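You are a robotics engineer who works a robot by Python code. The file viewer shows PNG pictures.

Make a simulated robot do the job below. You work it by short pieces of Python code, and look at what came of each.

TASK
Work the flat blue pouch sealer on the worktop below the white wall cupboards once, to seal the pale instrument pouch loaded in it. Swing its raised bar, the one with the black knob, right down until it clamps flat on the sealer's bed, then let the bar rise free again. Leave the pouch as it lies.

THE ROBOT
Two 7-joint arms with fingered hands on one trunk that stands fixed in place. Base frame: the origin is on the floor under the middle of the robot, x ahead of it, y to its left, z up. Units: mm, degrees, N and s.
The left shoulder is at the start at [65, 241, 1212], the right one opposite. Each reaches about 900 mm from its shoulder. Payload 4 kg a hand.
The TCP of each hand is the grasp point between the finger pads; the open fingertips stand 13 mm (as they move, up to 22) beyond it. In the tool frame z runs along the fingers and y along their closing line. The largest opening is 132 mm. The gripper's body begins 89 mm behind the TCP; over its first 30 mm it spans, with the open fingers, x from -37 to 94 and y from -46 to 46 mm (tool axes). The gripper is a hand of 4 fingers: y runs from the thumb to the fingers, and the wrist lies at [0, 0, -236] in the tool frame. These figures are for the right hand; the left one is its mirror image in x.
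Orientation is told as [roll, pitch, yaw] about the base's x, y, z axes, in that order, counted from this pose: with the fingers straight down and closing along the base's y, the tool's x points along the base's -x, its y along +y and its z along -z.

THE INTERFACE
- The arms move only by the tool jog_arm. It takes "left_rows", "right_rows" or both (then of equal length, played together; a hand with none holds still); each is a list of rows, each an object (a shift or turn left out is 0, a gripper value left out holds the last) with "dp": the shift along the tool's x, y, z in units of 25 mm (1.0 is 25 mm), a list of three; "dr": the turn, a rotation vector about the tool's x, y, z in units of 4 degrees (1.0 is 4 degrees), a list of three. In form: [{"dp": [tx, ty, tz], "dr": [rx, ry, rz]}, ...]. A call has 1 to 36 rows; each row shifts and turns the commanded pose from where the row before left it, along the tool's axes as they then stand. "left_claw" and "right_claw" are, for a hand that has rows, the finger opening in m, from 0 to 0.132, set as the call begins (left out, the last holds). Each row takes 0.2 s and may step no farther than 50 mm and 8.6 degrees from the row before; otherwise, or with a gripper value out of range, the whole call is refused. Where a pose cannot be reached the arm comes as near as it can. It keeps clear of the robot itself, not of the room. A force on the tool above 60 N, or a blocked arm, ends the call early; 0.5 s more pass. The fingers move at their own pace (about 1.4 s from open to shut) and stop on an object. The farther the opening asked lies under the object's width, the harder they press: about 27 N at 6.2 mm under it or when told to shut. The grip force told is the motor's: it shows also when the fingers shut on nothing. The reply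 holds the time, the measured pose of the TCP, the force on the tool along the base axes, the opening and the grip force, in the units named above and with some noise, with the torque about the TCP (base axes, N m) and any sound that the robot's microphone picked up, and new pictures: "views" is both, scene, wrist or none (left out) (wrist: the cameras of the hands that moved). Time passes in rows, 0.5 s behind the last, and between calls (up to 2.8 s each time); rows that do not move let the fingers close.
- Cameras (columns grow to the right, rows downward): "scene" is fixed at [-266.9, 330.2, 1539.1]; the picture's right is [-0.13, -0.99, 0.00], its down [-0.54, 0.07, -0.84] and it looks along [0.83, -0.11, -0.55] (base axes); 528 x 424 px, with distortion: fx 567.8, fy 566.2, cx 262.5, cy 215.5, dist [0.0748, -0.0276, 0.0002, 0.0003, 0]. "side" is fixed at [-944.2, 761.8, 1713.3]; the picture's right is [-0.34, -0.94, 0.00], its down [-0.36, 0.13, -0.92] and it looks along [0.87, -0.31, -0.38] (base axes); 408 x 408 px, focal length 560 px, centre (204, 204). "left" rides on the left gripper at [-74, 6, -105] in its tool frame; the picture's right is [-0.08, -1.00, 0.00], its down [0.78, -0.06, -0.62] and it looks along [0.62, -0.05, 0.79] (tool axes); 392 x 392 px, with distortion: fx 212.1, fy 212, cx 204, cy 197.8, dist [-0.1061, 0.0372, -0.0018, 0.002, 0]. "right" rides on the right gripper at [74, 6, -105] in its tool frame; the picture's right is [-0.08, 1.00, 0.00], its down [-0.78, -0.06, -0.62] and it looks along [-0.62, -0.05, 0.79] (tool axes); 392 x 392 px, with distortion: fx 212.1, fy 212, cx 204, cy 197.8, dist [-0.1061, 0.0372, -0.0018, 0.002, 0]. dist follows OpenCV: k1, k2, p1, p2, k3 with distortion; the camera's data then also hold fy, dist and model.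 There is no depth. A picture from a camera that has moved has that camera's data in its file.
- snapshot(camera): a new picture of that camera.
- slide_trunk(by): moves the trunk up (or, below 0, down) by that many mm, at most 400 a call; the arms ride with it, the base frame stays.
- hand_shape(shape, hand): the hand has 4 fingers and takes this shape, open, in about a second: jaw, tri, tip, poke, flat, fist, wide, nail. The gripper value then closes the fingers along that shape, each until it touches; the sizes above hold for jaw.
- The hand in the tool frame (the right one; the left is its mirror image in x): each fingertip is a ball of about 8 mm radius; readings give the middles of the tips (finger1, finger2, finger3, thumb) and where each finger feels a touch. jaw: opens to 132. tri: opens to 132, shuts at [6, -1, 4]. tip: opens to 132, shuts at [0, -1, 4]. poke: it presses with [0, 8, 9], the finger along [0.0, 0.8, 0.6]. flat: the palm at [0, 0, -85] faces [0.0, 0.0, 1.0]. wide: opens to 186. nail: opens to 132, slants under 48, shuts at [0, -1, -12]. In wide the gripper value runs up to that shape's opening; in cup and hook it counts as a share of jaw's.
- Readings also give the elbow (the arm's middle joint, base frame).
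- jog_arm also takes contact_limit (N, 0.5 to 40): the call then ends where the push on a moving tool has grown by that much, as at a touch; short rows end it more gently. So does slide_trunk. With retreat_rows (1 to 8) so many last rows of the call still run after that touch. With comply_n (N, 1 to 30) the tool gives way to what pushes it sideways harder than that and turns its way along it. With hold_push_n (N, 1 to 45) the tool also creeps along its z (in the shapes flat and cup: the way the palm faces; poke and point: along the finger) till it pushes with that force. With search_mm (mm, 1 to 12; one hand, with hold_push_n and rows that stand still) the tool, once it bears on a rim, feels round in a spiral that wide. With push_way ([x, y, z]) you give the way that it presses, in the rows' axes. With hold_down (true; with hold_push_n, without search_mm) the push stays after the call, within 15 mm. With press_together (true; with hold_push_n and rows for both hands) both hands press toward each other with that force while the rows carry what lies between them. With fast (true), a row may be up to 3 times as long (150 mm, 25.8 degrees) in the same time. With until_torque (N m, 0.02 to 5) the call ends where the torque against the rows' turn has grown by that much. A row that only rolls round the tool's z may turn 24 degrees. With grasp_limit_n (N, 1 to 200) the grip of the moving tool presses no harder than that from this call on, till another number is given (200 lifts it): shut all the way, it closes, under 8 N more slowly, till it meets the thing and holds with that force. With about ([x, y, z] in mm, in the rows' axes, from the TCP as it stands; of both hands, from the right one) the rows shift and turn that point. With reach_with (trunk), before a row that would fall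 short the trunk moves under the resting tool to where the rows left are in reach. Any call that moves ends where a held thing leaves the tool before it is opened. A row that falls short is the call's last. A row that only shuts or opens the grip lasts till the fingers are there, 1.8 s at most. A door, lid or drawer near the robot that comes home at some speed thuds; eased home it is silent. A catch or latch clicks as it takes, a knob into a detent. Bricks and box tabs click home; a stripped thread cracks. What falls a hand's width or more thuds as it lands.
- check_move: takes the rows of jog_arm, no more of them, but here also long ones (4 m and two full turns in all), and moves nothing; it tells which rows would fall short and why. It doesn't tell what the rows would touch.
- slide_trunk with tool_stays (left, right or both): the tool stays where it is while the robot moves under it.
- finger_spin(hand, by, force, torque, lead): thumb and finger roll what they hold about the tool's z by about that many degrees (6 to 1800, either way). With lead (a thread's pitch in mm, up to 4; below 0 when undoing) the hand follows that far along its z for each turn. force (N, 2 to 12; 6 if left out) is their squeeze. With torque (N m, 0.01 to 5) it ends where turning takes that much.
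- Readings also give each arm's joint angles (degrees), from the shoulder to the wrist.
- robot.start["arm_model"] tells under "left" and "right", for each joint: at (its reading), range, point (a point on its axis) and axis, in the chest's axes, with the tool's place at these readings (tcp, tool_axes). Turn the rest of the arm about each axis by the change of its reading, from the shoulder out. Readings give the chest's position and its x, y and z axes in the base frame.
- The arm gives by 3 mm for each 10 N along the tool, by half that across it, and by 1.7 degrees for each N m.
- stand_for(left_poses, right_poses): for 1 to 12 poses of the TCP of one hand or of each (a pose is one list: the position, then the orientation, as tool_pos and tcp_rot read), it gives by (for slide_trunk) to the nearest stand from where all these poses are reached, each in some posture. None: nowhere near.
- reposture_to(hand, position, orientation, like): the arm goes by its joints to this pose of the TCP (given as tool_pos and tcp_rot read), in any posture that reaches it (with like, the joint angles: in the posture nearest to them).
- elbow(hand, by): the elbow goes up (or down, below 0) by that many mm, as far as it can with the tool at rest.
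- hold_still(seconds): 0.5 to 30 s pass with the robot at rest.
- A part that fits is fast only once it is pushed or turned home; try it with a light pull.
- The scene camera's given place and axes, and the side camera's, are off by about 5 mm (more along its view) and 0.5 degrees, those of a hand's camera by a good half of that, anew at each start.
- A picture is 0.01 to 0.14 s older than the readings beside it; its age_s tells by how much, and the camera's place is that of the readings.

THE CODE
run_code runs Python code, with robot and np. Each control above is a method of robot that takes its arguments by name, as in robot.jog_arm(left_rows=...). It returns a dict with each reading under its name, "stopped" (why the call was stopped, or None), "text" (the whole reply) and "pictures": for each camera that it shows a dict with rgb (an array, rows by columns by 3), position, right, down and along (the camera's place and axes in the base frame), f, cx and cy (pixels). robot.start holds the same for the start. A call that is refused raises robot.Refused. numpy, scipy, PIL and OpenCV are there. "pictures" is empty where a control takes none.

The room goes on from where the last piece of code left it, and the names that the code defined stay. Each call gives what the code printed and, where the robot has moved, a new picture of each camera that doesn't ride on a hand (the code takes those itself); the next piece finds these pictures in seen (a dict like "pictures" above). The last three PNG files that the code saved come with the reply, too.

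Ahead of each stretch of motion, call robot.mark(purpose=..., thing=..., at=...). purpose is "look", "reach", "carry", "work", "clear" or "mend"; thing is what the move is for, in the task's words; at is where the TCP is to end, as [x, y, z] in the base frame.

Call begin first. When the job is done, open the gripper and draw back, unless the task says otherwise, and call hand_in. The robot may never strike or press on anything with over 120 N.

Request:
begin()

```text
The code runs in /workdir/runs/start0.
t: 0.0
left_tool_pos: [435.5, 483.5, 1186.7]
left_tcp_rot: [-0.1, -0.1, -0.1]
left_wrist_force: [0.0, -0.1, 0.8]
left_torque: [0.06, -0.02, 0.01]
left_width: 131.9
left_finger_force: 0.0
left_shape: jaw
left_fingertips: [[-22.9, 73.5, 4.6], [0.4, 74.1, 4.8], [22.5, 73.2, 5.2], [-0.1, -76.5, 3.9]]
left_joint angles: [149.7, -8.1, -56.9, 95.4, 33.4, -73.5, 29.0]
left_elbow: [269.7, 216.7, 1490.1]
right_tool_pos: [318.1, 12.0, 1266.9]
right_tcp_rot: [-0.1, 0.0, 0.0]
right_wrist_force: [-0.4, -0.4, -0.6]
right_torque: [-0.02, 0.01, 0.01]
right_width: 132.1
right_finger_force: 0.1
right_shape: jaw
right_fingertips: [[23.6, 74.2, 4.3], [0.6, 74.3, 3.8], [-23.4, 74.8, 4.8], [-0.2, -74.4, 3.9]]
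right_joint angles: [169.6, 7.8, 59.2, 102.5, 163.9, 77.5, 151.8]
right_elbow: [164.4, -261.7, 1541.7]
trunk travel left (down, up): [-225.0, 126.0]
chest position: [44.5, 1.8, 1212.6]
chest axes: [[0.9983, 0.0004, -0.059], [-0.0004, 1.0, 0.0], [0.059, 0.0, 0.9983]]
at 0 s; pictures: scene, side
```

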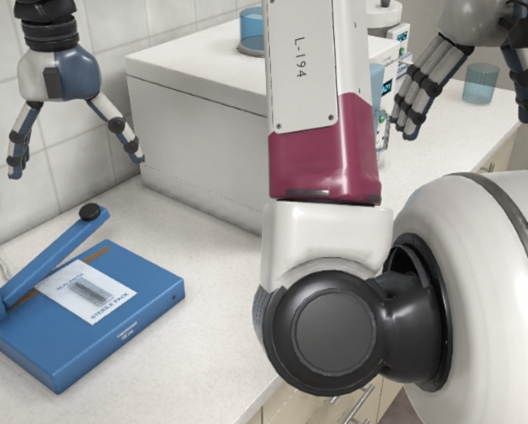

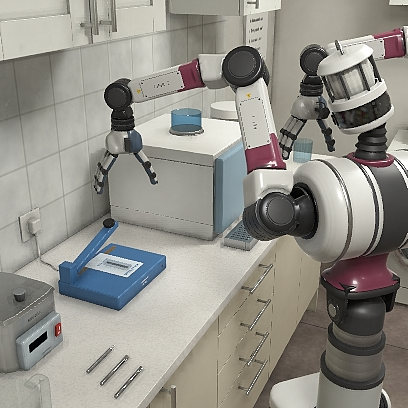

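```python
from PIL import Image
import cv2, json
print(robot.start.keys())
print(robot.start['text'] if 'text' in robot.start else '')
P0={}
for c in ['scene','side','left','right']:
    r=robot.snapshot(camera=c)
    P0[c]=r['pictures'][c]
    print(c,{k:v for k,v in P0[c].items() if k!='rgb'})
def up(img,box,s,name):
    im=Image.fromarray(img).crop(box); im=im.resize((int(im.width*s),int(im.height*s)),Image.BICUBIC); im.save(name)
up(P0['scene']['rgb'],(0,180,220,410),4.5,'a.png')
up(P0['side']['rgb'],(40,200,190,330),7,'b.png')
up(P0['left']['rgb'],(0,0,392,392),2.5,'c.png')
print(robot.start['arm_model'])
```

```text
dict_keys(['stopped', 'text', 't', 'left_tool_pos', 'left_tcp_rot', 'left_wrist_force', 'left_torque', 'left_width', 'left_finger_force', 'left_shape', 'left_fingertips', 'left_joint angles', 'left_elbow', 'right_tool_pos', 'right_tcp_rot', 'right_wrist_force', 'right_torque', 'right_width', 'right_finger_force', 'right_shape', 'right_fingertips', 'right_joint angles', 'right_elbow', 'trunk travel left (down, up)', 'chest position', 'chest axes', 'pictures', 'arm_model'])
t: 0.0
left_tool_pos: [435.5, 483.5, 1186.7]
left_tcp_rot: [-0.1, -0.1, -0.1]
left_wrist_force: [0.0, -0.1, 0.8]
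left_torque: [0.06, -0.02, 0.01]
left_width: 131.9
left_finger_force: 0.0
left_shape: jaw
left_fingertips: [[-22.9, 73.5, 4.6], [0.4, 74.1, 4.8], [22.5, 73.2, 5.2], [-0.1, -76.5, 3.9]]
left_joint angles: [149.7, -8.1, -56.9, 95.4, 33.4, -73.5, 29.0]
left_elbow: [269.7, 216.7, 1490.1]
right_tool_pos: [318.1, 12.0, 1266.9]
right_tcp_rot: [-0.1, 0.0, 0.0]
right_wrist_force: [-0.4, -0.4, -0.6]
right_torque: [-0.02, 0.01, 0.01]
right_width: 132.1
right_finger_force: 0.1
right_shape: jaw
right_fingertips: [[23.6, 74.2, 4.3], [0.6, 74.3, 3.8], [-23.4, 74.8, 4.8], [-0.2, -74.4, 3.9]]
right_joint angles: [169.6, 7.8, 59.2, 102.5, 163.9, 77.5, 151.8]
right_elbow: [164.4, -261.7, 1541.7]
trunk travel left (down, up): [-225.0, 126.0]
chest position: [44.5, 1.8, 1212.6]
chest axes: [[0.9983, 0.0004, -0.059], [-0.0004, 1.0, 0.0], [0.059, 0.0, 0.9983]]
scene {'position': array([-266.9,  330.2, 1539.1]), 'right': array([-0.1332, -0.9911,  0.    ]), 'down': array([-0.5423,  0.0729, -0.837 ]), 'along': array([ 0.8296, -0.1115, -0.5471]), 'f': 567.8, 'cx': 262.5, 'cy': 215.5, 'fy': 566.2, 'dist': array([ 0.0748, -0.0276,  0.0002,  0.0003,  0.    ]), 'model': 'radial', 'age_s': 0.037}
side {'position': array([-944.2,  761.8, 1713.3]), 'right': array([-0.3356, -0.942 ,  0.    ]), 'down': array([-0.3591,  0.1279, -0.9245]), 'along': array([ 0.8709, -0.3103, -0.3812]), 'f': 560.5, 'cx': 204.0, 'cy': 204.0, 'age_s': 0.04}
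left {'position': array([ 509.1,  486.5, 1292.6]), 'right': array([ 0.0766, -0.9971, -0.0017]), 'down': array([-0.7865, -0.0615,  0.6145]), 'along': array([-0.6129, -0.0457, -0.7889]), 'f': 212.1, 'cx': 204.0, 'cy': 197.8, 'fy': 212.0, 'dist': array([-0.1061,  0.0372, -0.0018,  0.002 ,  0.    ]), 'model': 'radial', 'age_s': 0.027}
right {'position': array([ 244.2,   17.7, 1371.7]), 'right': array([ 0.076 ,  0.9971, -0.0015]), 'down': array([ 0.7863, -0.059 ,  0.6149]), 'along': array([ 0.613 , -0.0479, -0.7886]), 'f': 212.1, 'cx': 204.0, 'cy': 197.8, 'fy': 212.0, 'dist': array([-0.1061,  0.0372, -0.0018,  0.002 ,  0.    ]), 'model': 'radial', 'age_s': 0.014}
{'left': {'at': [149.7, -8.07, -56.87, 95.44, 33.45, -73.54, 29.01], 'range': [[-66.0, 170.0], [-23.0, 147.0], [-147.0, 147.0], [2.0, 144.0], [-164.0, 164.0], [-115.0, 115.0], [-172.0, 172.0]], 'point': [[20.0, 170.2, 0.0], [20.0, 241.2, 0.0], [71.4, 226.7, 88.0], [207.6, 218.2, 288.1], [273.1, 301.4, 287.7], [376.8, 482.0, 232.8], [380.1, 482.1, 177.9]], 'axis': [[0.0, -1.0, 0.0], [-0.8634, 0.0, 0.5045], [-0.4995, 0.1405, -0.8549], [-0.6843, 0.5412, 0.4888], [-0.4815, -0.8387, 0.2545], [0.8728, -0.4853, 0.0522], [-0.06, -0.0006, 0.9982]], 'slides': [False, False, False, False, False, False, False], 'tcp': [391.0, 482.2, -3.1], 'tool_axes': [[-0.9982, 0.0004, -0.06], [0.0004, 1.0, 0.0006], [0.06, 0.0006, -0.9982]]}, 'right': {'at': [169.6, 7.83, 59.25, 102.52, 163.86, 77.52, 151.79], 'range': [[-66.0, 170.0], [-23.0, 147.0], [-147.0, 147.0], [2.0, 144.0], [-164.0, 164.0], [-115.0, 115.0], [-172.0, 172.0]], 'point': [[20.0, -170.2, 0.0], [20.0, -241.2, 0.0], [38.4, -255.2, 100.3], [97.3, -262.1, 335.1], [154.0, -173.2, 345.0], [255.9, 12.2, 304.3], [259.1, 12.2, 249.4]], 'axis': [[0.0, -1.0, 0.0], [0.9836, 0.0, -0.1806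], [0.1789, -0.1363, 0.9744], [-0.8327, 0.5066, 0.2237], [0.4728, 0.8607, -0.1889], [-0.88, 0.4723, -0.0509], [0.0578, 0.0002, -0.9983]], 'slides': [False, False, False, False, False, False, False], 'tcp': [269.6, 12.2, 68.4], 'tool_axes': [[-0.9983, -0.0005, -0.0578], [-0.0005, 1.0, 0.0001], [0.0578, 0.0002, -0.9983]]}}
at 0 s; pictures: a.png, b.png, c.png
```

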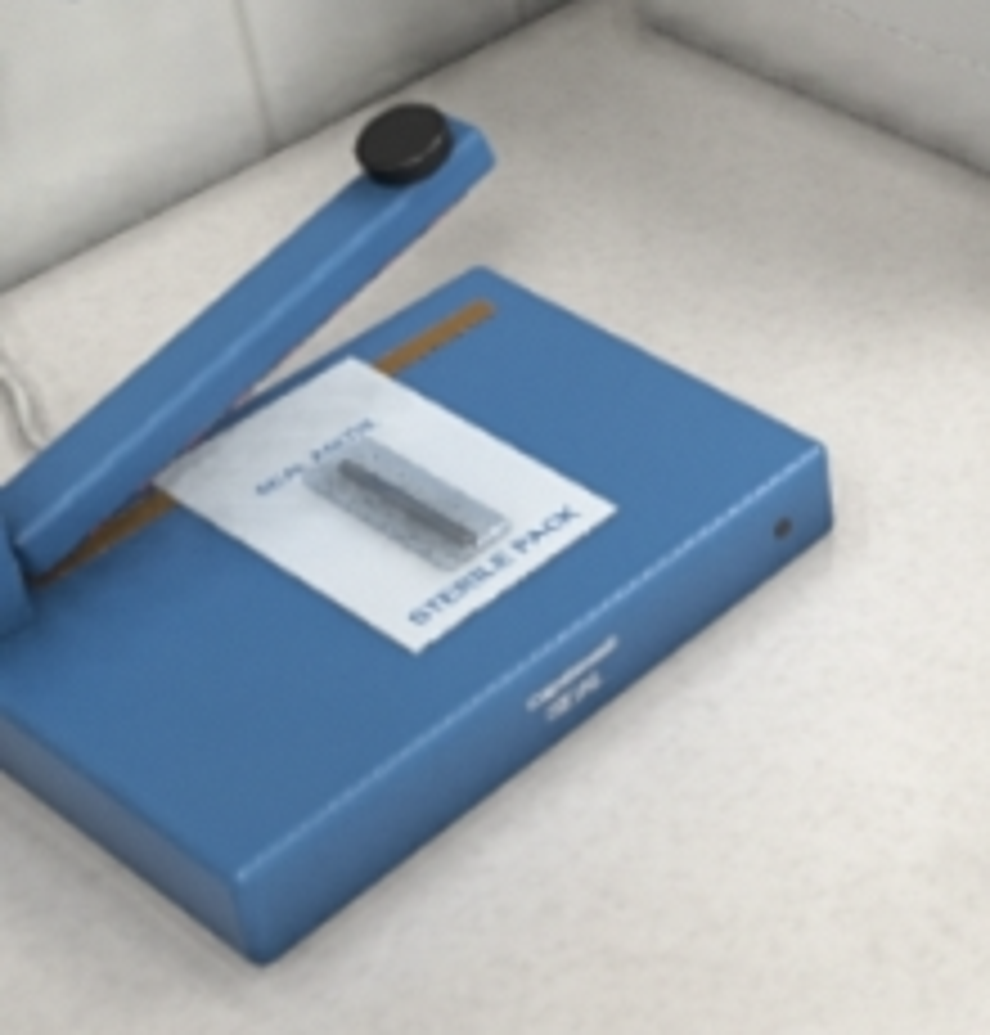

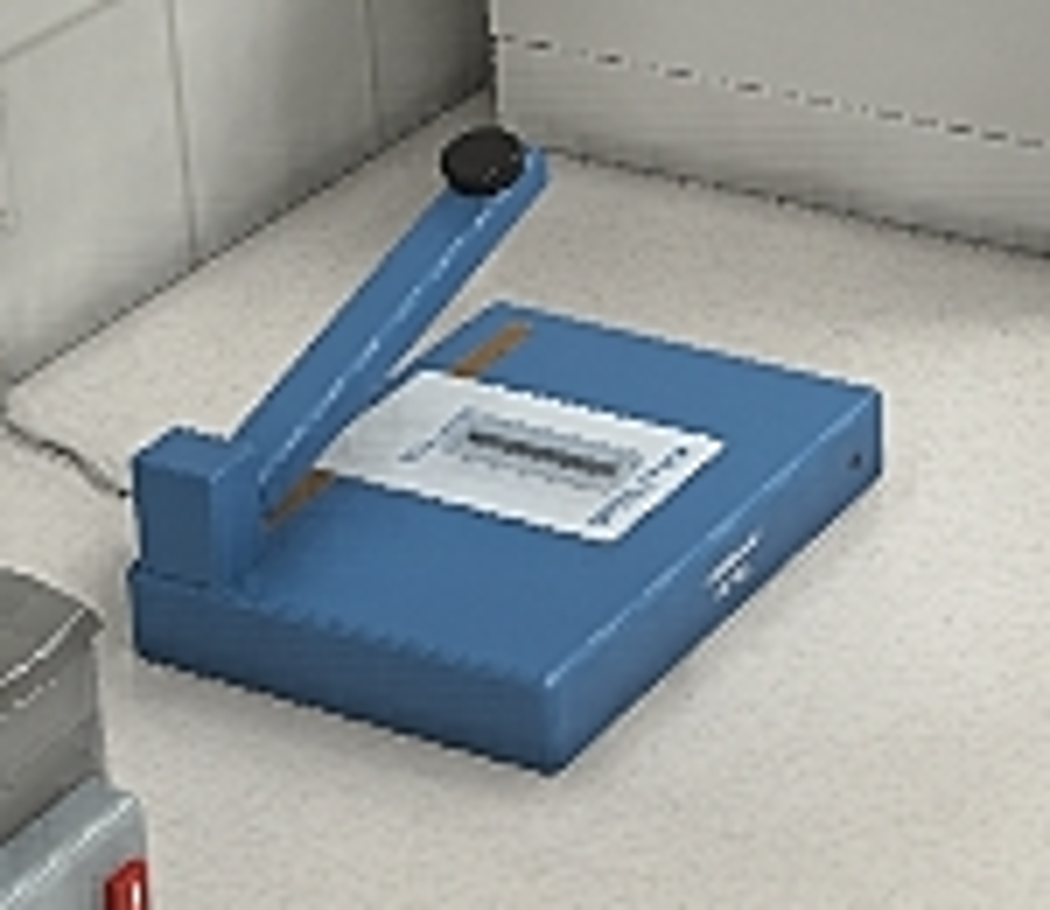

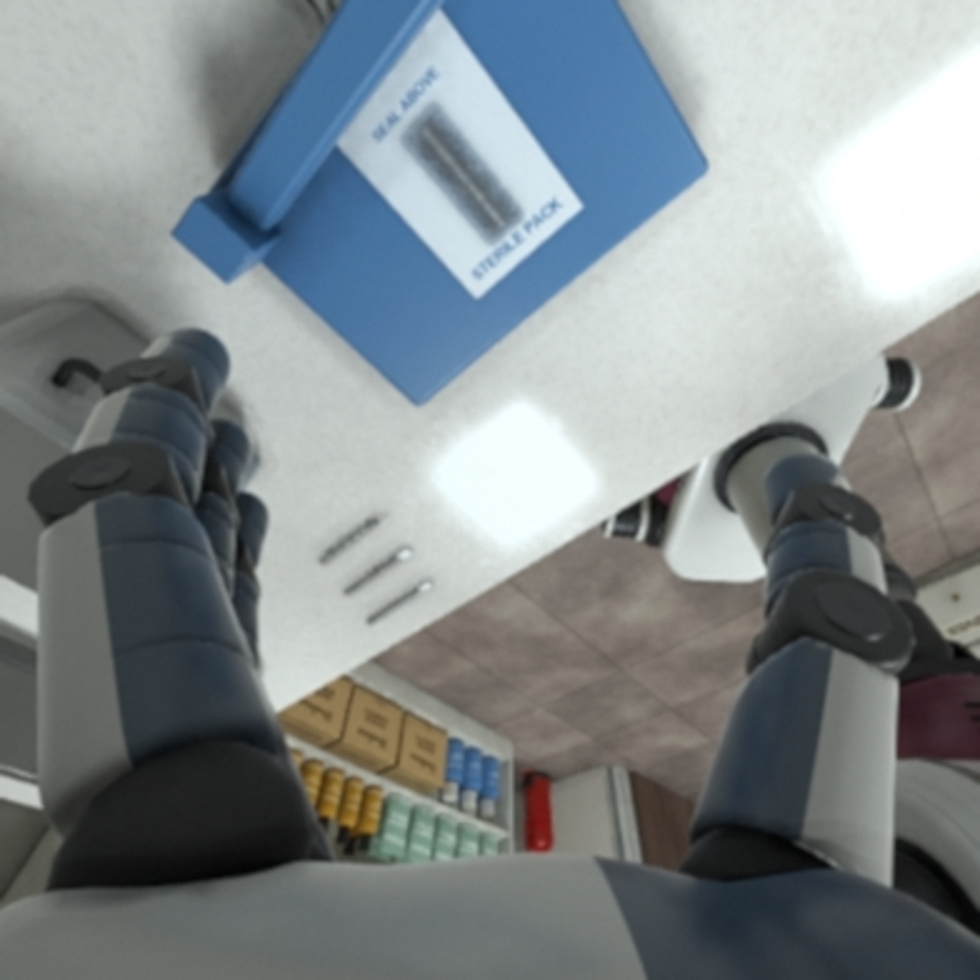

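```python
def ray(p,u,v):
    K=np.array([[p['f'],0,p['cx']],[0,p.get('fy',p['f']),p['cy']],[0,0,1.]])
    d=np.array(p.get('dist',np.zeros(5)),float)
    n=cv2.undistortPointsIter(np.array([[[u,v]]],float),K,d,None,None,(cv2.TERM_CRITERIA_COUNT|cv2.TERM_CRITERIA_EPS,100,1e-9))[0,0]
    r=n[0]*p['right']+n[1]*p['down']+p['along']
    return np.array(p['position'],float),r/np.linalg.norm(r)
def proj(p,X):
    X=np.atleast_2d(np.array(X,float))-p['position']
    R=np.array([p['right'],p['down'],p['along']])
    Xc=X@R.T
    K=np.array([[p['f'],0,p['cx']],[0,p.get('fy',p['f']),p['cy']],[0,0,1.]])
    d=np.array(p.get('dist',np.zeros(5)),float)
    return cv2.projectPoints(Xc,np.zeros(3),np.zeros(3),K,d)[0][:,0]
def tri(rs):
    A=np.zeros((3,3));b=np.zeros(3)
    for o,d in rs:
        M=np.eye(3)-np.outer(d,d);A+=M;b+=M@o
    X=np.linalg.solve(A,b)
    return X,[round(float(np.linalg.norm(np.cross(X-o,d))),1) for o,d in rs]
def atz(r,z):
    o,d=r;return o+d*(z-o[2])/d[2]
ra=lambda x,y:ray(P0['scene'],x/4.5-.5,y/4.5+180-.5)
rb=lambda x,y:ray(P0['side'],x/7+40-.5,y/7+200-.5)
rc=lambda x,y:ray(P0['left'],x/2.5-.5,y/2.5-.5)
pts={'FLtop':[ra(240,878),rb(550,682),rc(420,403)],
'FRtop':[ra(822,445),rb(876,388),rc(708,165)],
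'BRtop':[ra(480,265),rb(500,302)],
'pFL':[ra(416,653),rb(607,542),rc(478,297)],
'pFR':[ra(617,509),rb(724,440),rc(583,206)],
'pBR':[ra(352,358),rb(425,371)],
'knob':[ra(402,138),rb(482,158)],
'FLbot':[ra(262,966),rb(552,775)],
'FRbot':[ra(833,527),rb(882,473)],
'stripR':[ra(490,307),rb(522,328)],
'blkFL':[rb(220,478),rc(228,283)],
'blkBL':[rb(135,457),rc(173,234)],
'blkFR':[rb(262,448),rc(280,232)],
}
for k,v in pts.items():
    X,e=tri(v);print(k,X.round(1),e)
```

```text
FLtop [311.1 545.4 928.7] [6.1, 8.0, 2.9]
FRtop [488.1 369.3 933.8] [7.2, 7.7, 0.8]
BRtop [629.  505.3 930.3] [6.8, 6.8]
pFL [397.5 503.9 933.7] [6.7, 8.6, 2.9]
pFR [459.2 441.7 936.5] [7.2, 8.4, 2.1]
pBR [571.3 548.5 931.1] [7.3, 7.3]
knob [ 586.   516.2 1020.6] [6.4, 6.4]
FLbot [311.9 548.1 888.2] [7.1, 7.1]
FRbot [490.4 368.1 891.3] [7.0, 7.0]
stripR [603.4 500.  927.9] [7.7, 7.7]
blkFL [413.7 649.9 984.8] [4.7, 4.7]
blkBL [439.8 677.6 984.5] [6.1, 6.1]
blkFR [442.7 624.2 976.8] [11.4, 11.4]
at 0 s; pictures: none, as the robot has not moved
```

```python
AV={}
for c in ['scene','side','left']:
    ims=[robot.snapshot(camera=c)['pictures'][c]['rgb'].astype(float) for i in range(4)]
    AV[c]=np.mean(ims,0).round().astype(np.uint8)
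from scipy.spatial.transform import Rotation as Rot
R0=np.diag([-1.,1,-1])
def Rt(rpy): return Rot.from_euler('xyz',rpy,degrees=True).as_matrix()@R0
s=robot.start
tips=np.array(s['left_tool_pos'])+np.array(s['left_fingertips'])@Rt(s['left_tcp_rot']).T
tipsR=np.array(s['right_tool_pos'])+np.array(s['right_fingertips'])@Rt(s['right_tcp_rot']).T
from PIL import ImageDraw
def show(p,img,box,s,name,X=None,col='red'):
    im=Image.fromarray(img).crop(box); im=im.resize((int(im.width*s),int(im.height*s)),Image.BICUBIC)
    if X is not None:
        d=ImageDraw.Draw(im)
        for u,v in proj(p,X):
            x=(u+.5-box[0])*s;y=(v+.5-box[1])*s
            d.ellipse([x-3,y-3,x+3,y+3],outline=col)
    im.save(name)
show(P0['scene'],AV['scene'],(0,0,528,424),2,'a.png',np.vstack([tips,tipsR]))
show(P0['side'],AV['side'],(0,0,408,408),2.6,'b.png',np.vstack([tips,tipsR]))
show(P0['left'],AV['left'],(0,0,392,392),2.5,'c.png',tips)
```

```text
at 0 s; pictures: a.png, b.png, c.png
```

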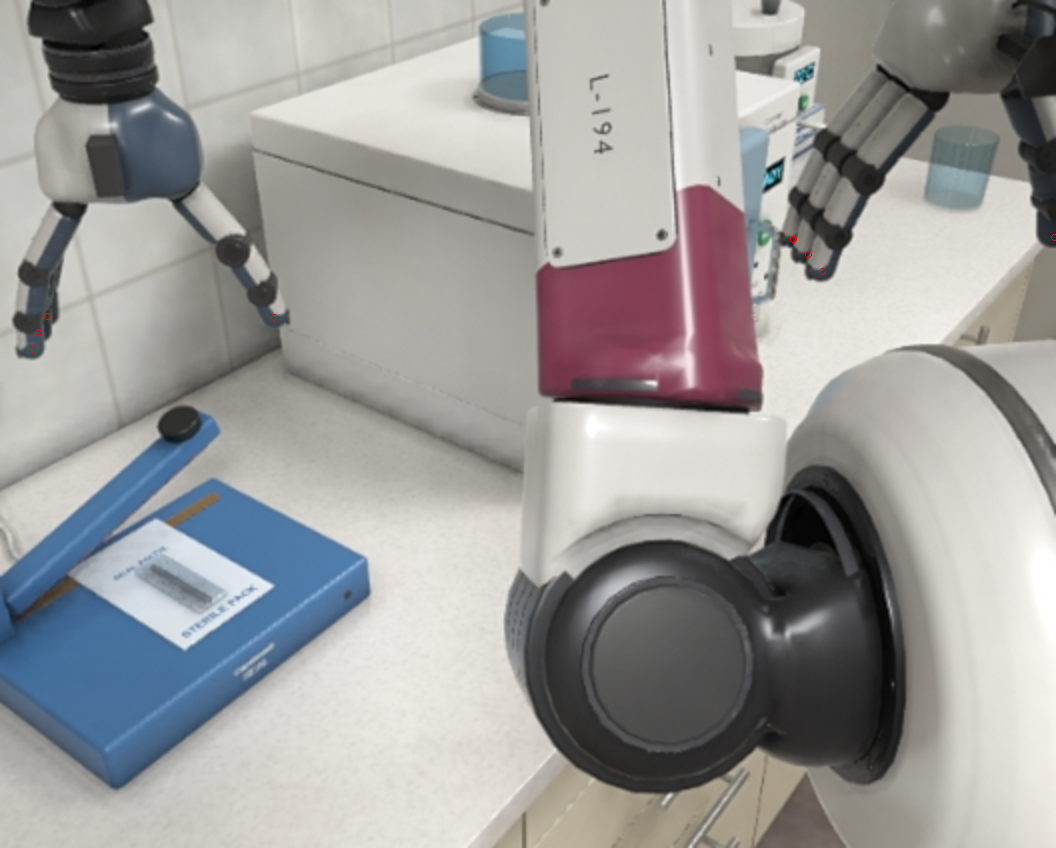

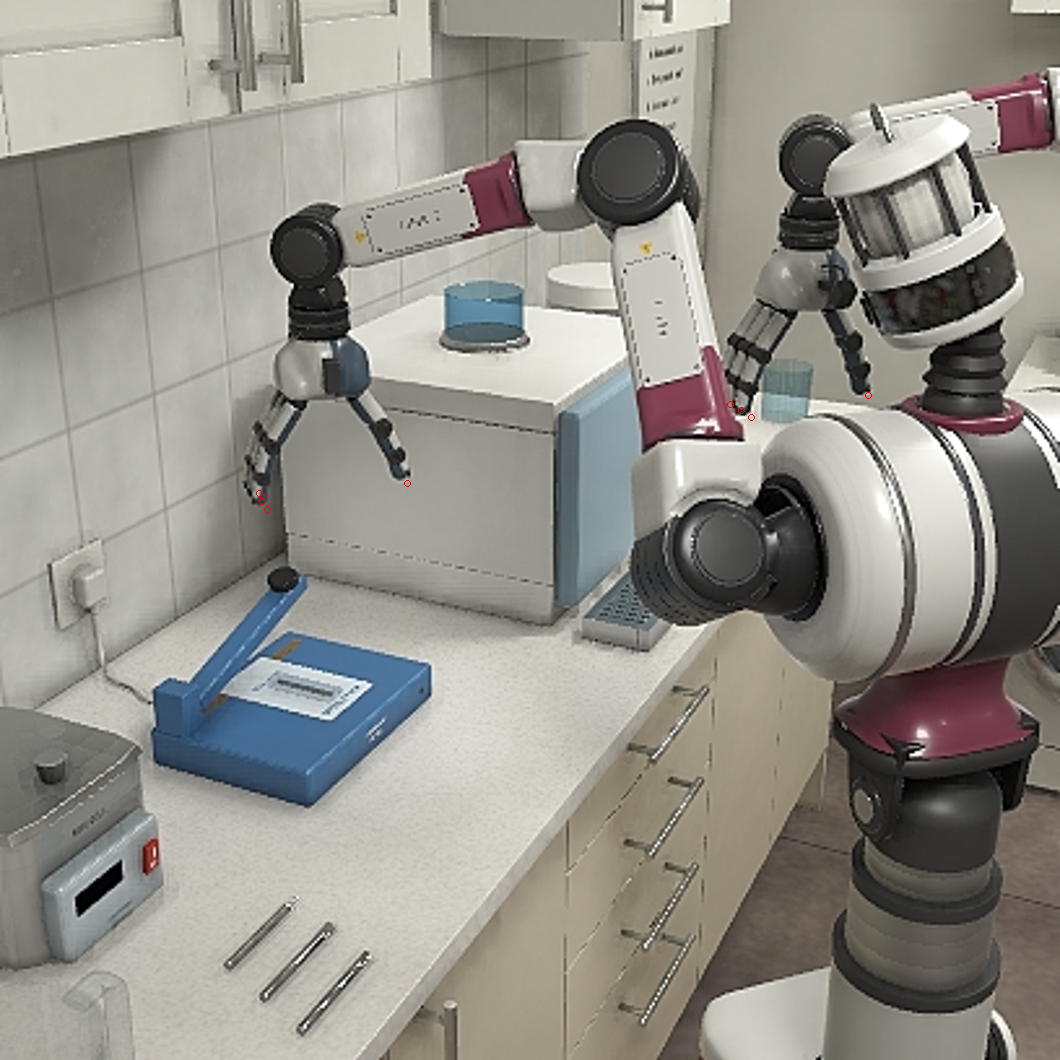

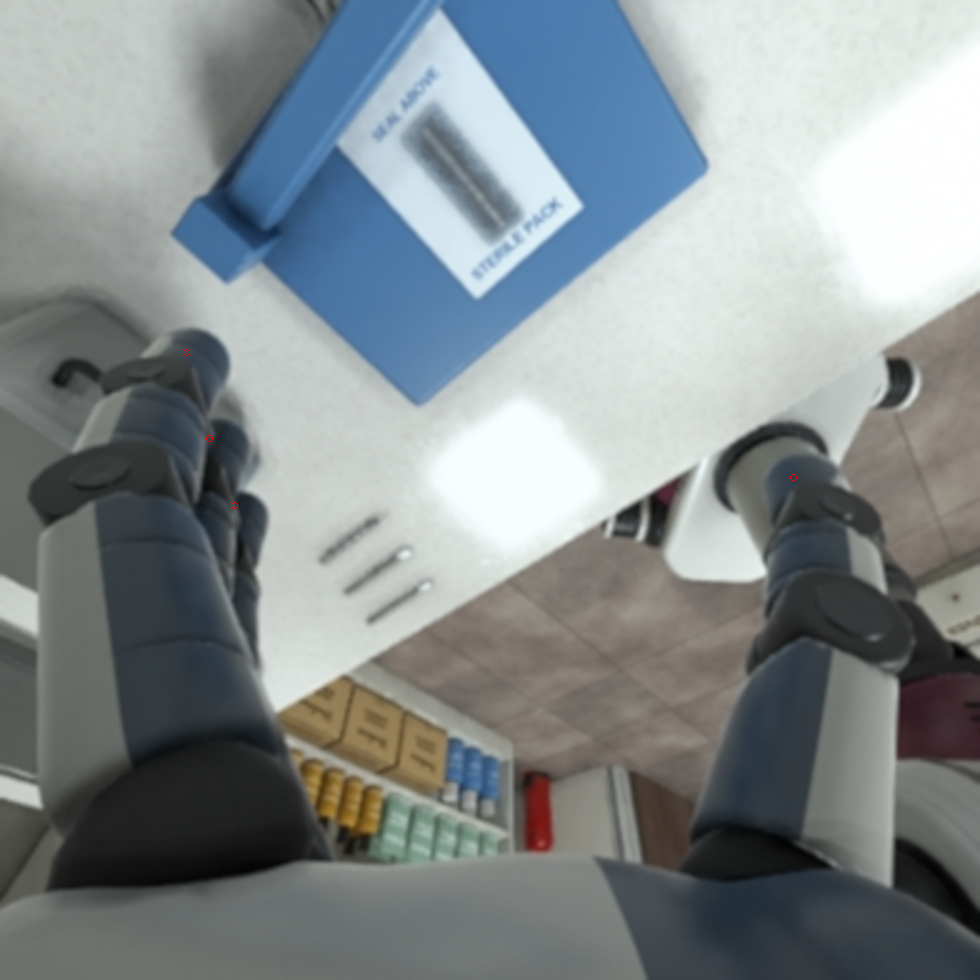

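```python
from scipy.optimize import least_squares
pa=lambda x,y:('scene',x/4.5-.5,y/4.5+180-.5)
pb=lambda x,y:('side',x/7+40-.5,y/7+200-.5)
pc=lambda x,y:('left',x/2.5-.5,y/2.5-.5)
pA=lambda x,y:('scene',x/2-.5,y/2-.5)
pB=lambda x,y:('side',x/2.6-.5,y/2.6-.5)
obs={'FLtop':[pa(240,878),pb(550,682),pc(420,403)],
'FRtop':[pa(822,445),pb(876,388),pc(708,165)],
'BRtop':[pa(480,265),pb(500,302)],
'pFL':[pa(416,653),pb(607,542),pc(478,297)],
'pFR':[pa(617,509),pb(724,440),pc(583,206)],
'pBR':[pa(352,358),pb(425,371)],
'knob':[pa(402,138),pb(482,158)],
'FLbot':[pa(262,966),pb(552,775)],
'FRbot':[pa(833,527),pb(882,473)],
'stripR':[pa(490,307),pb(522,328)],
'blkFL':[pb(220,478),pc(228,283)],
'blkBL':[pb(135,457),pc(173,234)],
'autoBLbot':[pA(287,372),pB(289,571)],
'cup':[pA(966,138),pB(788,368)],
'cup2':[pA(508,26),pB(484,291)],
}
del obs['cup2']
known=[(tips[3],pA(277,318)),(tips[2],pA(30,348)),(tips[3],pB(403,473)),(tips[2],pB(260,498)),(tipsR[3],pB(865,388)),(tipsR[0],pB(745,408)),(tipsR[0],pA(821,270)),(tips[0],pc(192,360)),(tips[3],pc(800,484))]
cams=['scene','side','left']
def adj(p,x):
    q=dict(p);R=Rot.from_rotvec(np.radians(x[3:])).as_matrix()
    q['position']=p['position']+x[:3]
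    for k in ['right','down','along']: q[k]=R@p[k]
    return q
names=list(obs)
X0=np.array([tri([ray(P0[c],u,v) for c,u,v in obs[k]])[0] for k in names])
def res(x):
    C={c:adj(P0[c],x[6*i:6*i+6]) for i,c in enumerate(cams)}
    X=x[18:].reshape(-1,3);r=[]
    for i,c in enumerate(cams):
        k=.55 if c=='left' else 1
        r+=list(x[6*i:6*i+3]/(4*k))+list(x[6*i+3:6*i+6]/(.4*k))
    for Xi,k in zip(X,names):
        for c,u,v in obs[k]: r+=list((proj(C[c],Xi)[0]-[u,v])/0.7)
    for Xi,(c,u,v) in known: r+=list((proj(C[c],Xi)[0]-[u,v])/(3 if c=='left' else 1))
    d=dict(zip(names,X))
    zz=[d[k][2] for k in ['FLtop','FRtop','BRtop']]
    r+=[(zz[0]-zz[1])/1,(zz[0]-zz[2])/1]
    return np.array(r)
sol=least_squares(res,np.r_[np.zeros(18),X0.ravel()],loss='soft_l1')
print(sol.x[:18].reshape(3,6).round(2),sol.cost)
C={c:adj(P0[c],sol.x[6*i:6*i+6]) for i,c in enumerate(cams)}
D=dict(zip(names,sol.x[18:].reshape(-1,3)))
for k in D:print(k,D[k].round(1))
u=D['FRtop']-D['FLtop'];print(np.linalg.norm(u),np.degrees(np.arctan2(u[1],u[0])))
w=D['BRtop']-D['FRtop'];print(np.linalg.norm(w),np.degrees(np.arctan2(w[1],w[0])))
zt=D['FLbot'][2]
rr=lambda o:ray(C[o[0]],o[1],o[2])
print('wall',[atz(rr(o),zt).round() for o in [pA(0,490),pA(270,352),pB(40,706),pB(270,568)]])
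print('auto',[atz(rr(o),zt).round() for o in [pA(287,372),pA(520,472),pB(553,625)]])
print('edge',[atz(rr(o),zt).round() for o in [pB(380,1050),pB(700,640),pA(465,845),pA(550,752)]])
```

```text
[[ 0.03 -0.03  0.32  0.14  0.07 -0.08]
 [-0.21 -1.12 -0.24 -0.22  0.48 -0.08]
 [ 1.05  0.96 -0.68 -0.02 -0.03  0.04]] 6.931509462222627
FLtop [308.9 544.2 923. ]
FRtop [489.1 366.  923.5]
BRtop [626.8 502.7 923. ]
pFL [396.4 502.2 926.1]
pFR [459.1 439.3 927.8]
pBR [567.5 545.6 924.9]
knob [ 580.7  513.4 1015.8]
FLbot [310.  545.7 881.1]
FRbot [490.5 364.7 882.3]
stripR [599.9 497.  921.1]
blkFL [411.2 650.  974.7]
blkBL [437.7 677.1 974.4]
autoBLbot [896.6 452.  878.2]
cup [1278.7 -528.4  973.5]
253.46283419863403 -44.67963633355959
194.05541941052633 44.78749766536034
wall [array([696., 715., 881.]), array([941., 473., 881.]), array([615., 793., 881.]), array([913., 476., 881.])]
auto [array([890., 451., 881.]), array([656., 212., 881.]), array([619., 166., 881.])]
edge [array([-47., 562., 881.]), array([520.,   7., 881.]), array([228., 306., 881.]), array([299., 237., 881.])]
at 0 s; pictures: none, as the robot has not moved
```

```python
yaw=np.radians(-44.9)
U=np.array([np.cos(yaw),np.sin(yaw),0]);V=np.array([-np.sin(yaw),np.cos(yaw),0]);Z=np.array([0,0,1.])
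B=np.array([U,V,Z])
for k in D:print(k,(B@D[k]).round(1))
def atv(r,v):
    o,d=r;return o+d*(v-o@V)/(d@V)
for v in [640,670,700,750,800,995]:
    print(v,[(B@atv(rr(o),v)).round() for o in [pB(0,157),pB(432,80),pB(440,35),pB(632,40)]])
print('tcp',B@np.array(s['left_tool_pos']),'elbow',B@np.array(s['left_elbow']))
# bar's front face
for v in [752,757,762]:
    print(v,[(B@atv(rr(o),v)).round() for o in [pa(18,545),pa(478,130),pa(497,160),pa(48,573),pb(262,468),pb(540,150),pb(549,178),pb(270,503)]])
show(C['scene'],AV['scene'],(60,190,130,260),14,'a.png',[D['knob']])
show(C['side'],AV['side'],(50,205,130,295),11,'b.png',[D['knob']])
```

```text
FLtop [-165.4  603.5  923. ]
FRtop [ 88.1 604.5 923.5]
BRtop [ 89.1 798.5 923. ]
pFL [-73.7 635.5 926.1]
pFR [ 15.1 635.3 927.8]
pBR [ 16.9 787.1 924.9]
knob [  48.9  773.6 1015.8]
FLbot [-165.6  605.4  881.1]
FRbot [ 90.  604.6 882.3]
stripR [ 74.1 775.5 921.1]
blkFL [-167.5  750.7  974.7]
blkBL [-167.9  788.6  974.4]
autoBLbot [316.  953.1 878.2]
cup [1278.7  528.3  973.5]
640 [array([-433.,  640., 1560.]), array([ 183.,  640., 1558.]), array([ 202.,  640., 1601.]), array([ 749.,  640., 1562.])]
670 [array([-403.,  670., 1554.]), array([ 238.,  670., 1552.]), array([ 257.,  670., 1597.]), array([ 826.,  670., 1556.])]
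700 [array([-373.,  700., 1548.]), array([ 292.,  700., 1546.]), array([ 312.,  700., 1593.]), array([ 902.,  700., 1550.])]
750 [array([-322.,  750., 1538.]), array([ 382.,  750., 1536.]), array([ 404.,  750., 1585.]), array([1029.,  750., 1540.])]
800 [array([-272.,  800., 1528.]), array([ 473.,  800., 1526.]), array([ 496.,  800., 1578.]), array([1157.,  800., 1531.])]
995 [array([ -76.,  995., 1489.]), array([ 826.,  995., 1486.]), array([ 853.,  995., 1550.]), array([1653.,  995., 1492.])]
tcp [ -32.80690509  649.88938057 1186.7       ] elbow [  38.07688487  343.87080545 1490.1       ]
752 [array([-137.,  752.,  958.]), array([  67.,  752., 1019.]), array([  73.,  752., 1002.]), array([-131.,  752.,  941.]), array([-138.,  752.,  963.]), array([  62.,  752., 1017.]), array([  67.,  752., 1002.]), array([-135.,  752.,  946.])]
757 [array([-135.,  757.,  954.]), array([  71.,  757., 1015.]), array([ 77., 757., 998.]), array([-128.,  757.,  936.]), array([-132.,  757.,  959.]), array([  69.,  757., 1013.]), array([ 75., 757., 998.]), array([-129.,  757.,  942.])]
762 [array([-133.,  762.,  950.]), array([  74.,  762., 1011.]), array([ 80., 762., 995.]), array([-126.,  762.,  932.]), array([-126.,  762.,  955.]), array([  76.,  762., 1009.]), array([ 82., 762., 994.]), array([-123.,  762.,  938.])]
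at 0 s; pictures: a.png, b.png
```

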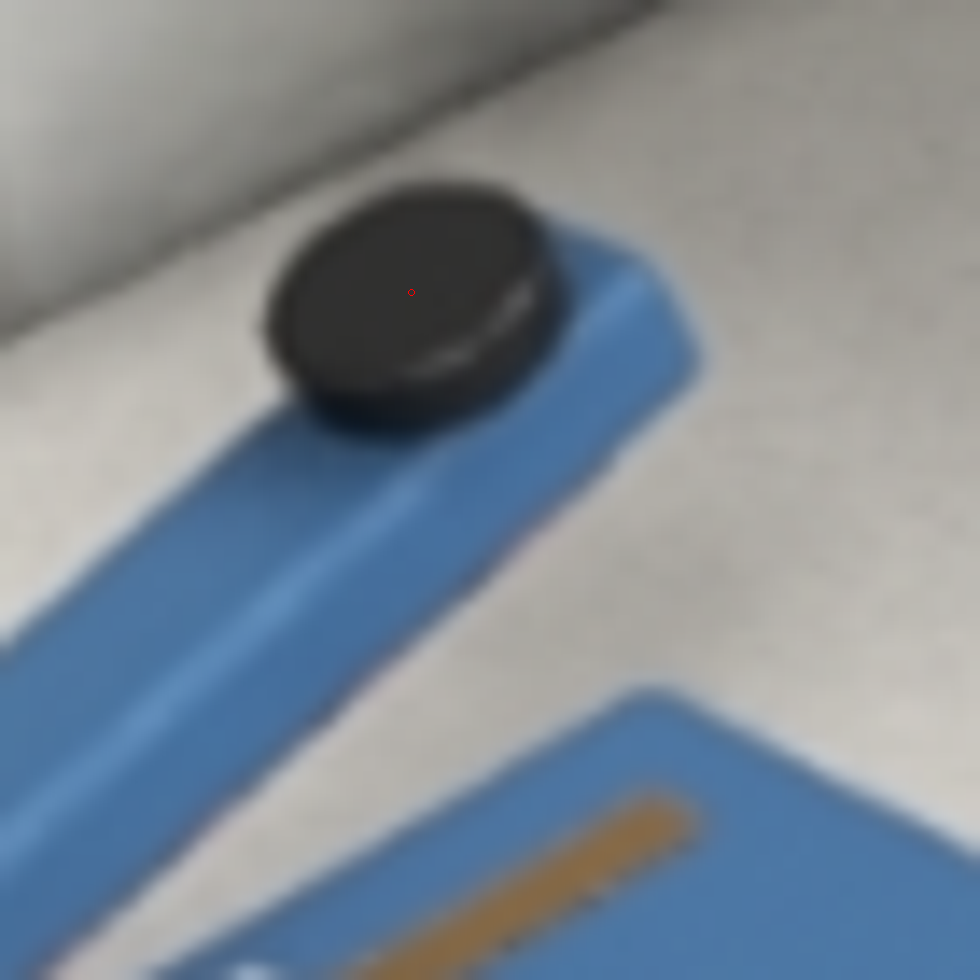

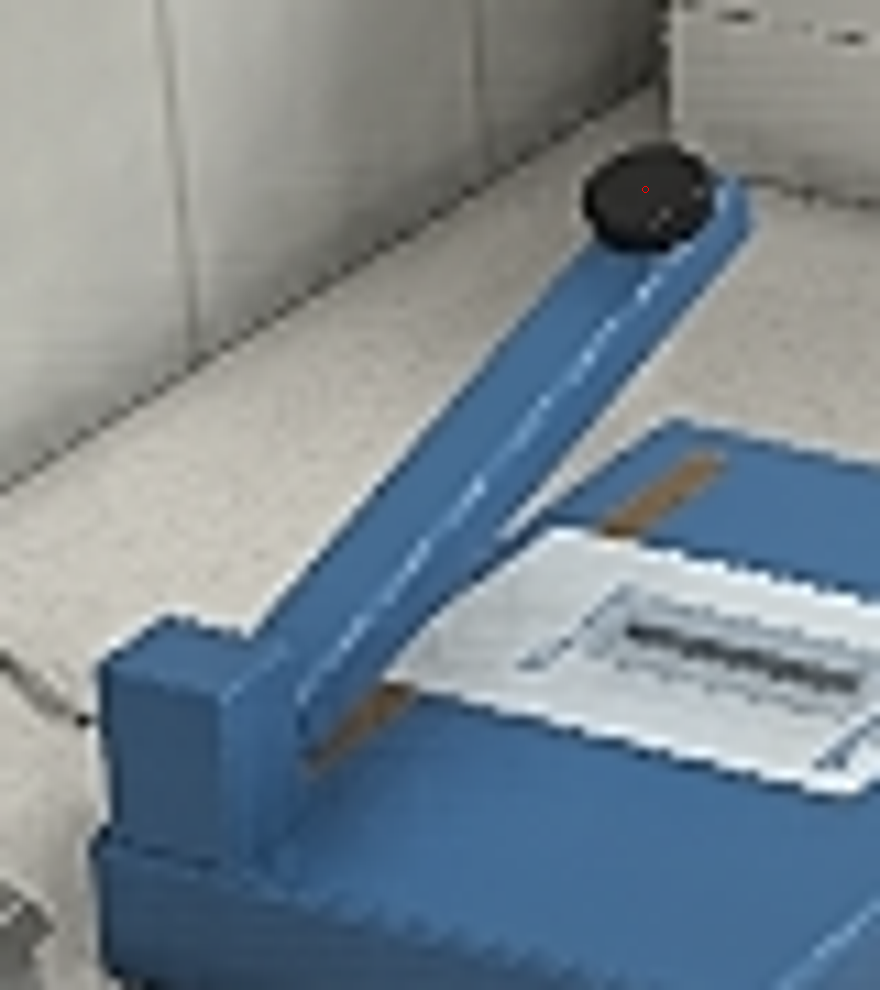

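```python
def rows_for(path,start,R):
    rows=[];p=np.array(start,float)
    for q in path:
        rows.append({'dp':[float(x) for x in R.T@(q-p)/25]});p=np.array(q,float)
    return rows
def rep(r):
    print({k:r[k] for k in ['t','stopped','left_tool_pos','left_tcp_rot','left_wrist_force','left_torque','left_width','left_fingertips','left_elbow']}); print('uvz',(B@np.array(r['left_tool_pos'])).round(1))
p0=np.array(s['left_tool_pos']);Rl=Rt(s['left_tcp_rot'])
hover=B.T@np.array([41,772,1060.])
ctrl=hover+np.array([-25,0,70])
N=10
ts=[(1-np.cos(np.pi*(i+1)/N))/2 for i in range(N)]
path=[(1-t)**2*p0+2*t*(1-t)*ctrl+t*t*hover for t in ts]
rows=rows_for(path,p0,Rl)
print(hover,[round(25*np.linalg.norm(r['dp']),1) for r in rows])
chk=robot.check_move(left_rows=rows+rows_for([B.T@np.array([61,772,965.])],hover,Rl))
print(chk['text'])
```

```text
[ 573.97478591  517.89762033 1060.        ] [np.float64(6.4), np.float64(18.0), np.float64(26.5), np.float64(30.8), np.float64(31.0), np.float64(28.1), np.float64(23.2), np.float64(17.3), np.float64(10.7), np.float64(3.6)]
every row is in reach
left fingertips at the last pose, as now bent (base frame): [[611.0, 577.0, 961.0], [588.0, 577.0, 961.0], [565.0, 577.0, 961.0], [588.0, 427.0, 962.0]]
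at 0 s; pictures: scene, side
```

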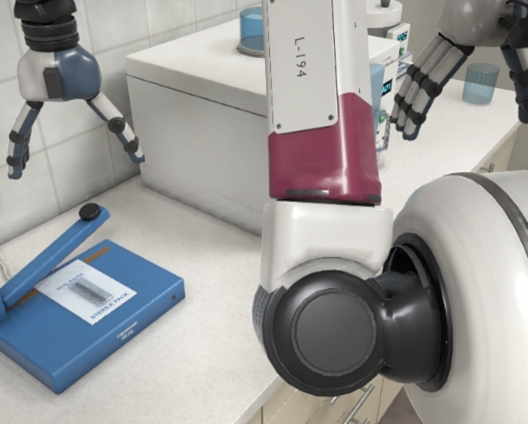

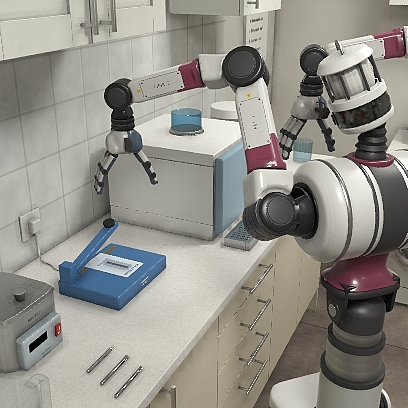

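```python
robot.mark(purpose='reach',thing="the sealer bar's black knob",at=[float(x) for x in hover])
r1=robot.jog_arm(left_rows=rows,left_claw=0.0,views='wrist')
rep(r1)
P1=r1['pictures']['left']
C1=adj(P1,sol.x[12:18])
show(C1,P1['rgb'],(0,0,392,392),2.5,'c.png',[D['knob'],D['pFL'],D['pFR'],D['FLtop'],D['blkFL'],D['blkBL'],D['pBR']])
```

```text
{'t': 2.5, 'stopped': None, 'left_tool_pos': [573.2, 515.7, 1060.6], 'left_tcp_rot': [-0.1, 0.0, -0.1], 'left_wrist_force': [0.2, -0.1, -0.4], 'left_torque': [0.01, -0.03, -0.01], 'left_width': 74.8, 'left_fingertips': [[-22.4, 41.8, 5.0], [0.3, 42.2, 5.4], [22.7, 42.0, 5.1], [0.0, -50.3, 5.1]], 'left_elbow': [361.4, 293.6, 1380.6]}
uvz [  42.   769.9 1060.6]
at 3 s; pictures: scene, side, c.png
```

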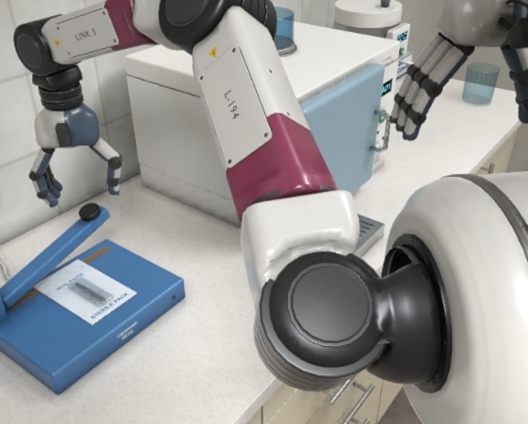

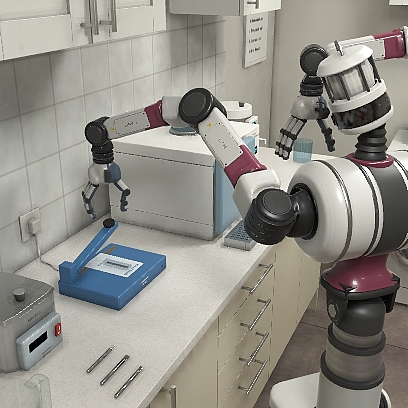

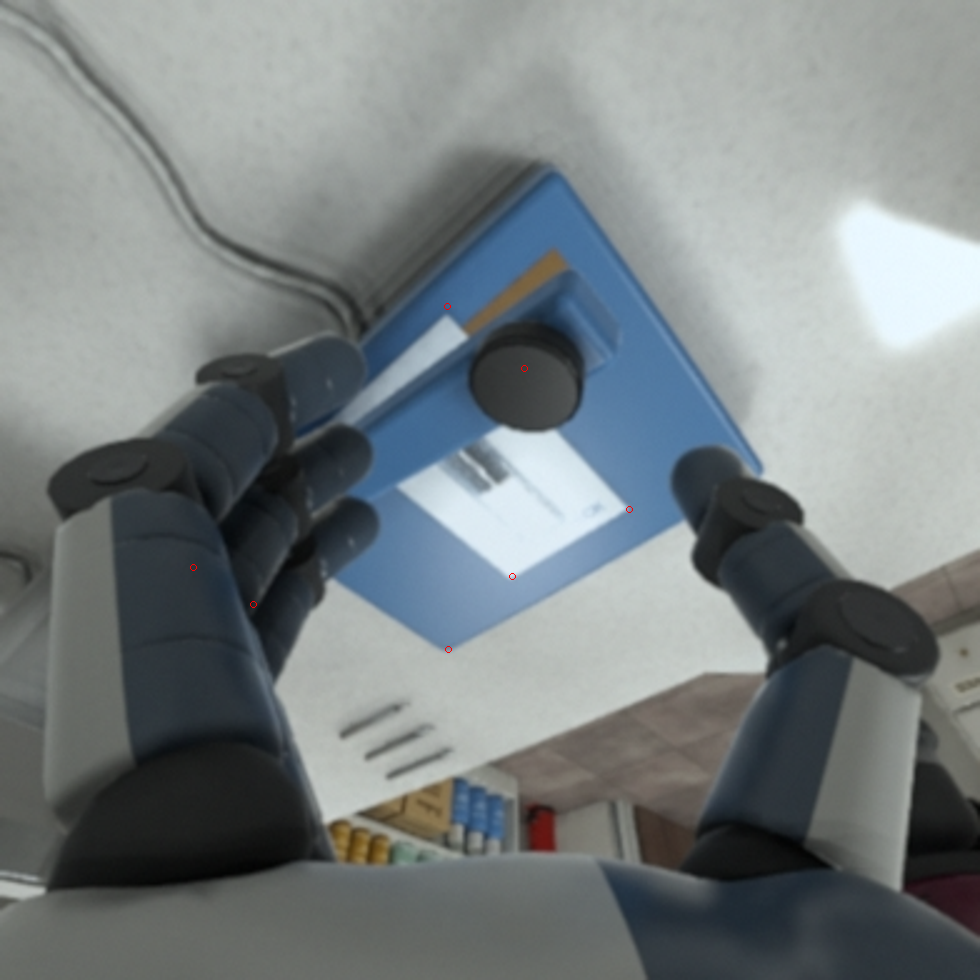

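```python
print(r1['text'])
r=robot.snapshot(camera='left');print(r['text'])
P2=r['pictures']['left'];C2=adj(P2,sol.x[12:18])
K,e=tri([ray(C1,526/2.5-.5,386/2.5-.5),rr(pa(402,138)),rr(pb(482,158))]);print(K,B@K,e)
show(C2,P2['rgb'],(0,0,392,392),2.5,'c.png',[K])
```

```text
t: 2.5
left_tool_pos: [573.2, 515.7, 1060.6]
left_tcp_rot: [-0.1, 0.0, -0.1]
left_wrist_force: [0.2, -0.1, -0.4]
left_torque: [0.01, -0.03, -0.01]
left_width: 74.8
left_finger_force: 0.0
left_shape: jaw
left_fingertips: [[-22.4, 41.8, 5.0], [0.3, 42.2, 5.4], [22.7, 42.0, 5.1], [0.0, -50.3, 5.1]]
left_joint angles: [126.6, 4.8, -48.9, 67.3, 39.6, -70.6, 39.8]
left_elbow: [361.4, 293.6, 1380.6]
right_tool_pos: [318.0, 12.0, 1266.9]
right_tcp_rot: [-0.1, 0.0, 0.0]
right_wrist_force: [-0.5, -0.3, 0.7]
right_torque: [0.01, -0.03, 0.01]
right_width: 132.1
right_finger_force: 0.1
right_shape: jaw
right_fingertips: [[23.6, 74.2, 4.3], [0.6, 74.3, 3.8], [-23.4, 74.8, 4.8], [-0.2, -74.4, 3.9]]
right_joint angles: [169.8, 7.9, 59.4, 102.3, 163.9, 77.8, 151.8]
right_elbow: [159.3, -263.5, 1539.8]
left joints allow a turn about the tool's z of: [260.0, -140.0]
trunk travel left (down, up): [-225.0, 126.0]
chest position: [45.0, 0.7, 1211.0]
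chest axes: [[0.9981, 0.0, -0.061], [0.0, 1.0, 0.0], [0.061, 0.0, 0.9981]]
taken
[ 576.26582823  512.95926312 1017.73096682] [  46.1086825   770.1191465  1017.73096682] [0.5, 1.1, 1.3]
at 5 s; pictures: c.png
```

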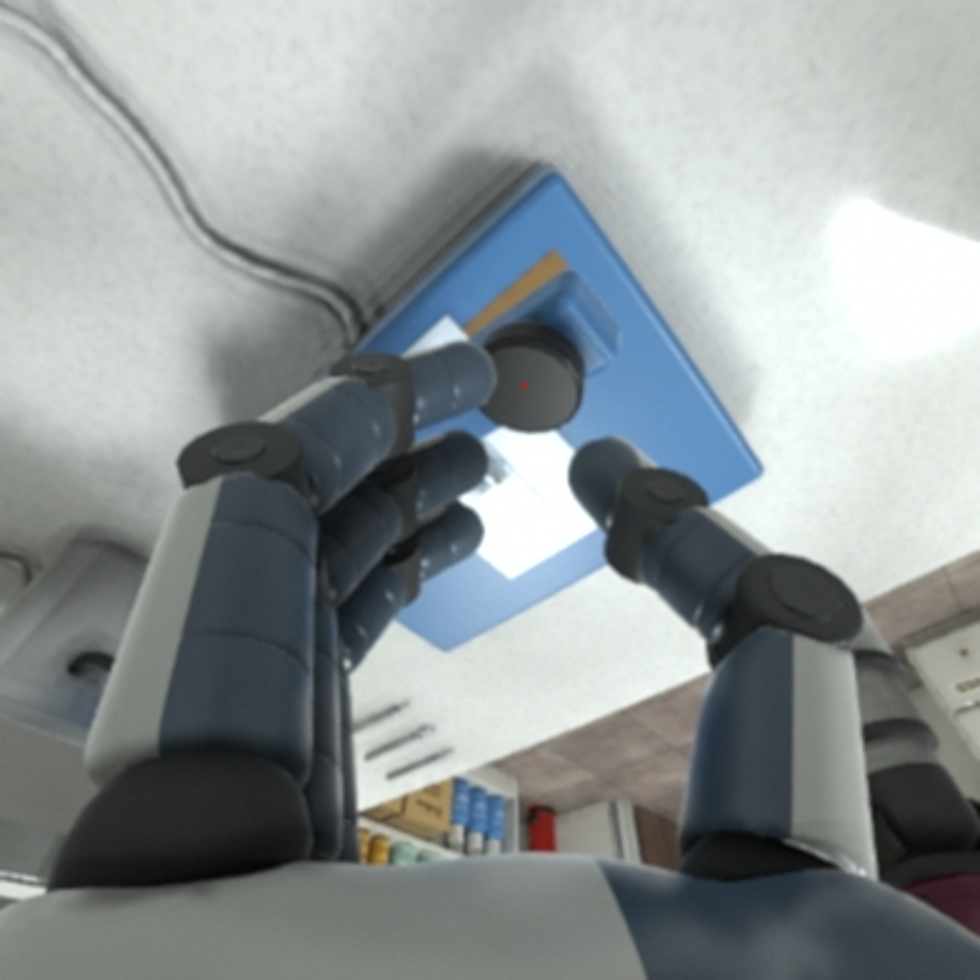

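```python
r=robot.hold_still(seconds=0.5);rep(r);print(r['left_finger_force'])
P2=robot.snapshot(camera='left')['pictures']['left'];C2=adj(P2,sol.x[12:18])
show(C2,P2['rgb'],(0,0,392,392),2.5,'c.png',[K])
```

```text
{'t': 5.5, 'stopped': None, 'left_tool_pos': [573.5, 515.7, 1060.4], 'left_tcp_rot': [-0.1, -0.1, -0.1], 'left_wrist_force': [-0.5, -0.7, 0.0], 'left_torque': [0.04, -0.01, -0.01], 'left_width': 0.0, 'left_fingertips': [[-22.9, 3.9, 7.0], [0.4, 4.8, 5.4], [23.1, 4.2, 6.7], [0.4, -10.7, 5.3]], 'left_elbow': [363.4, 294.4, 1377.4]}
uvz [  42.2  770.1 1060.4]
14.7
at 6 s; pictures: scene, side, c.png
```

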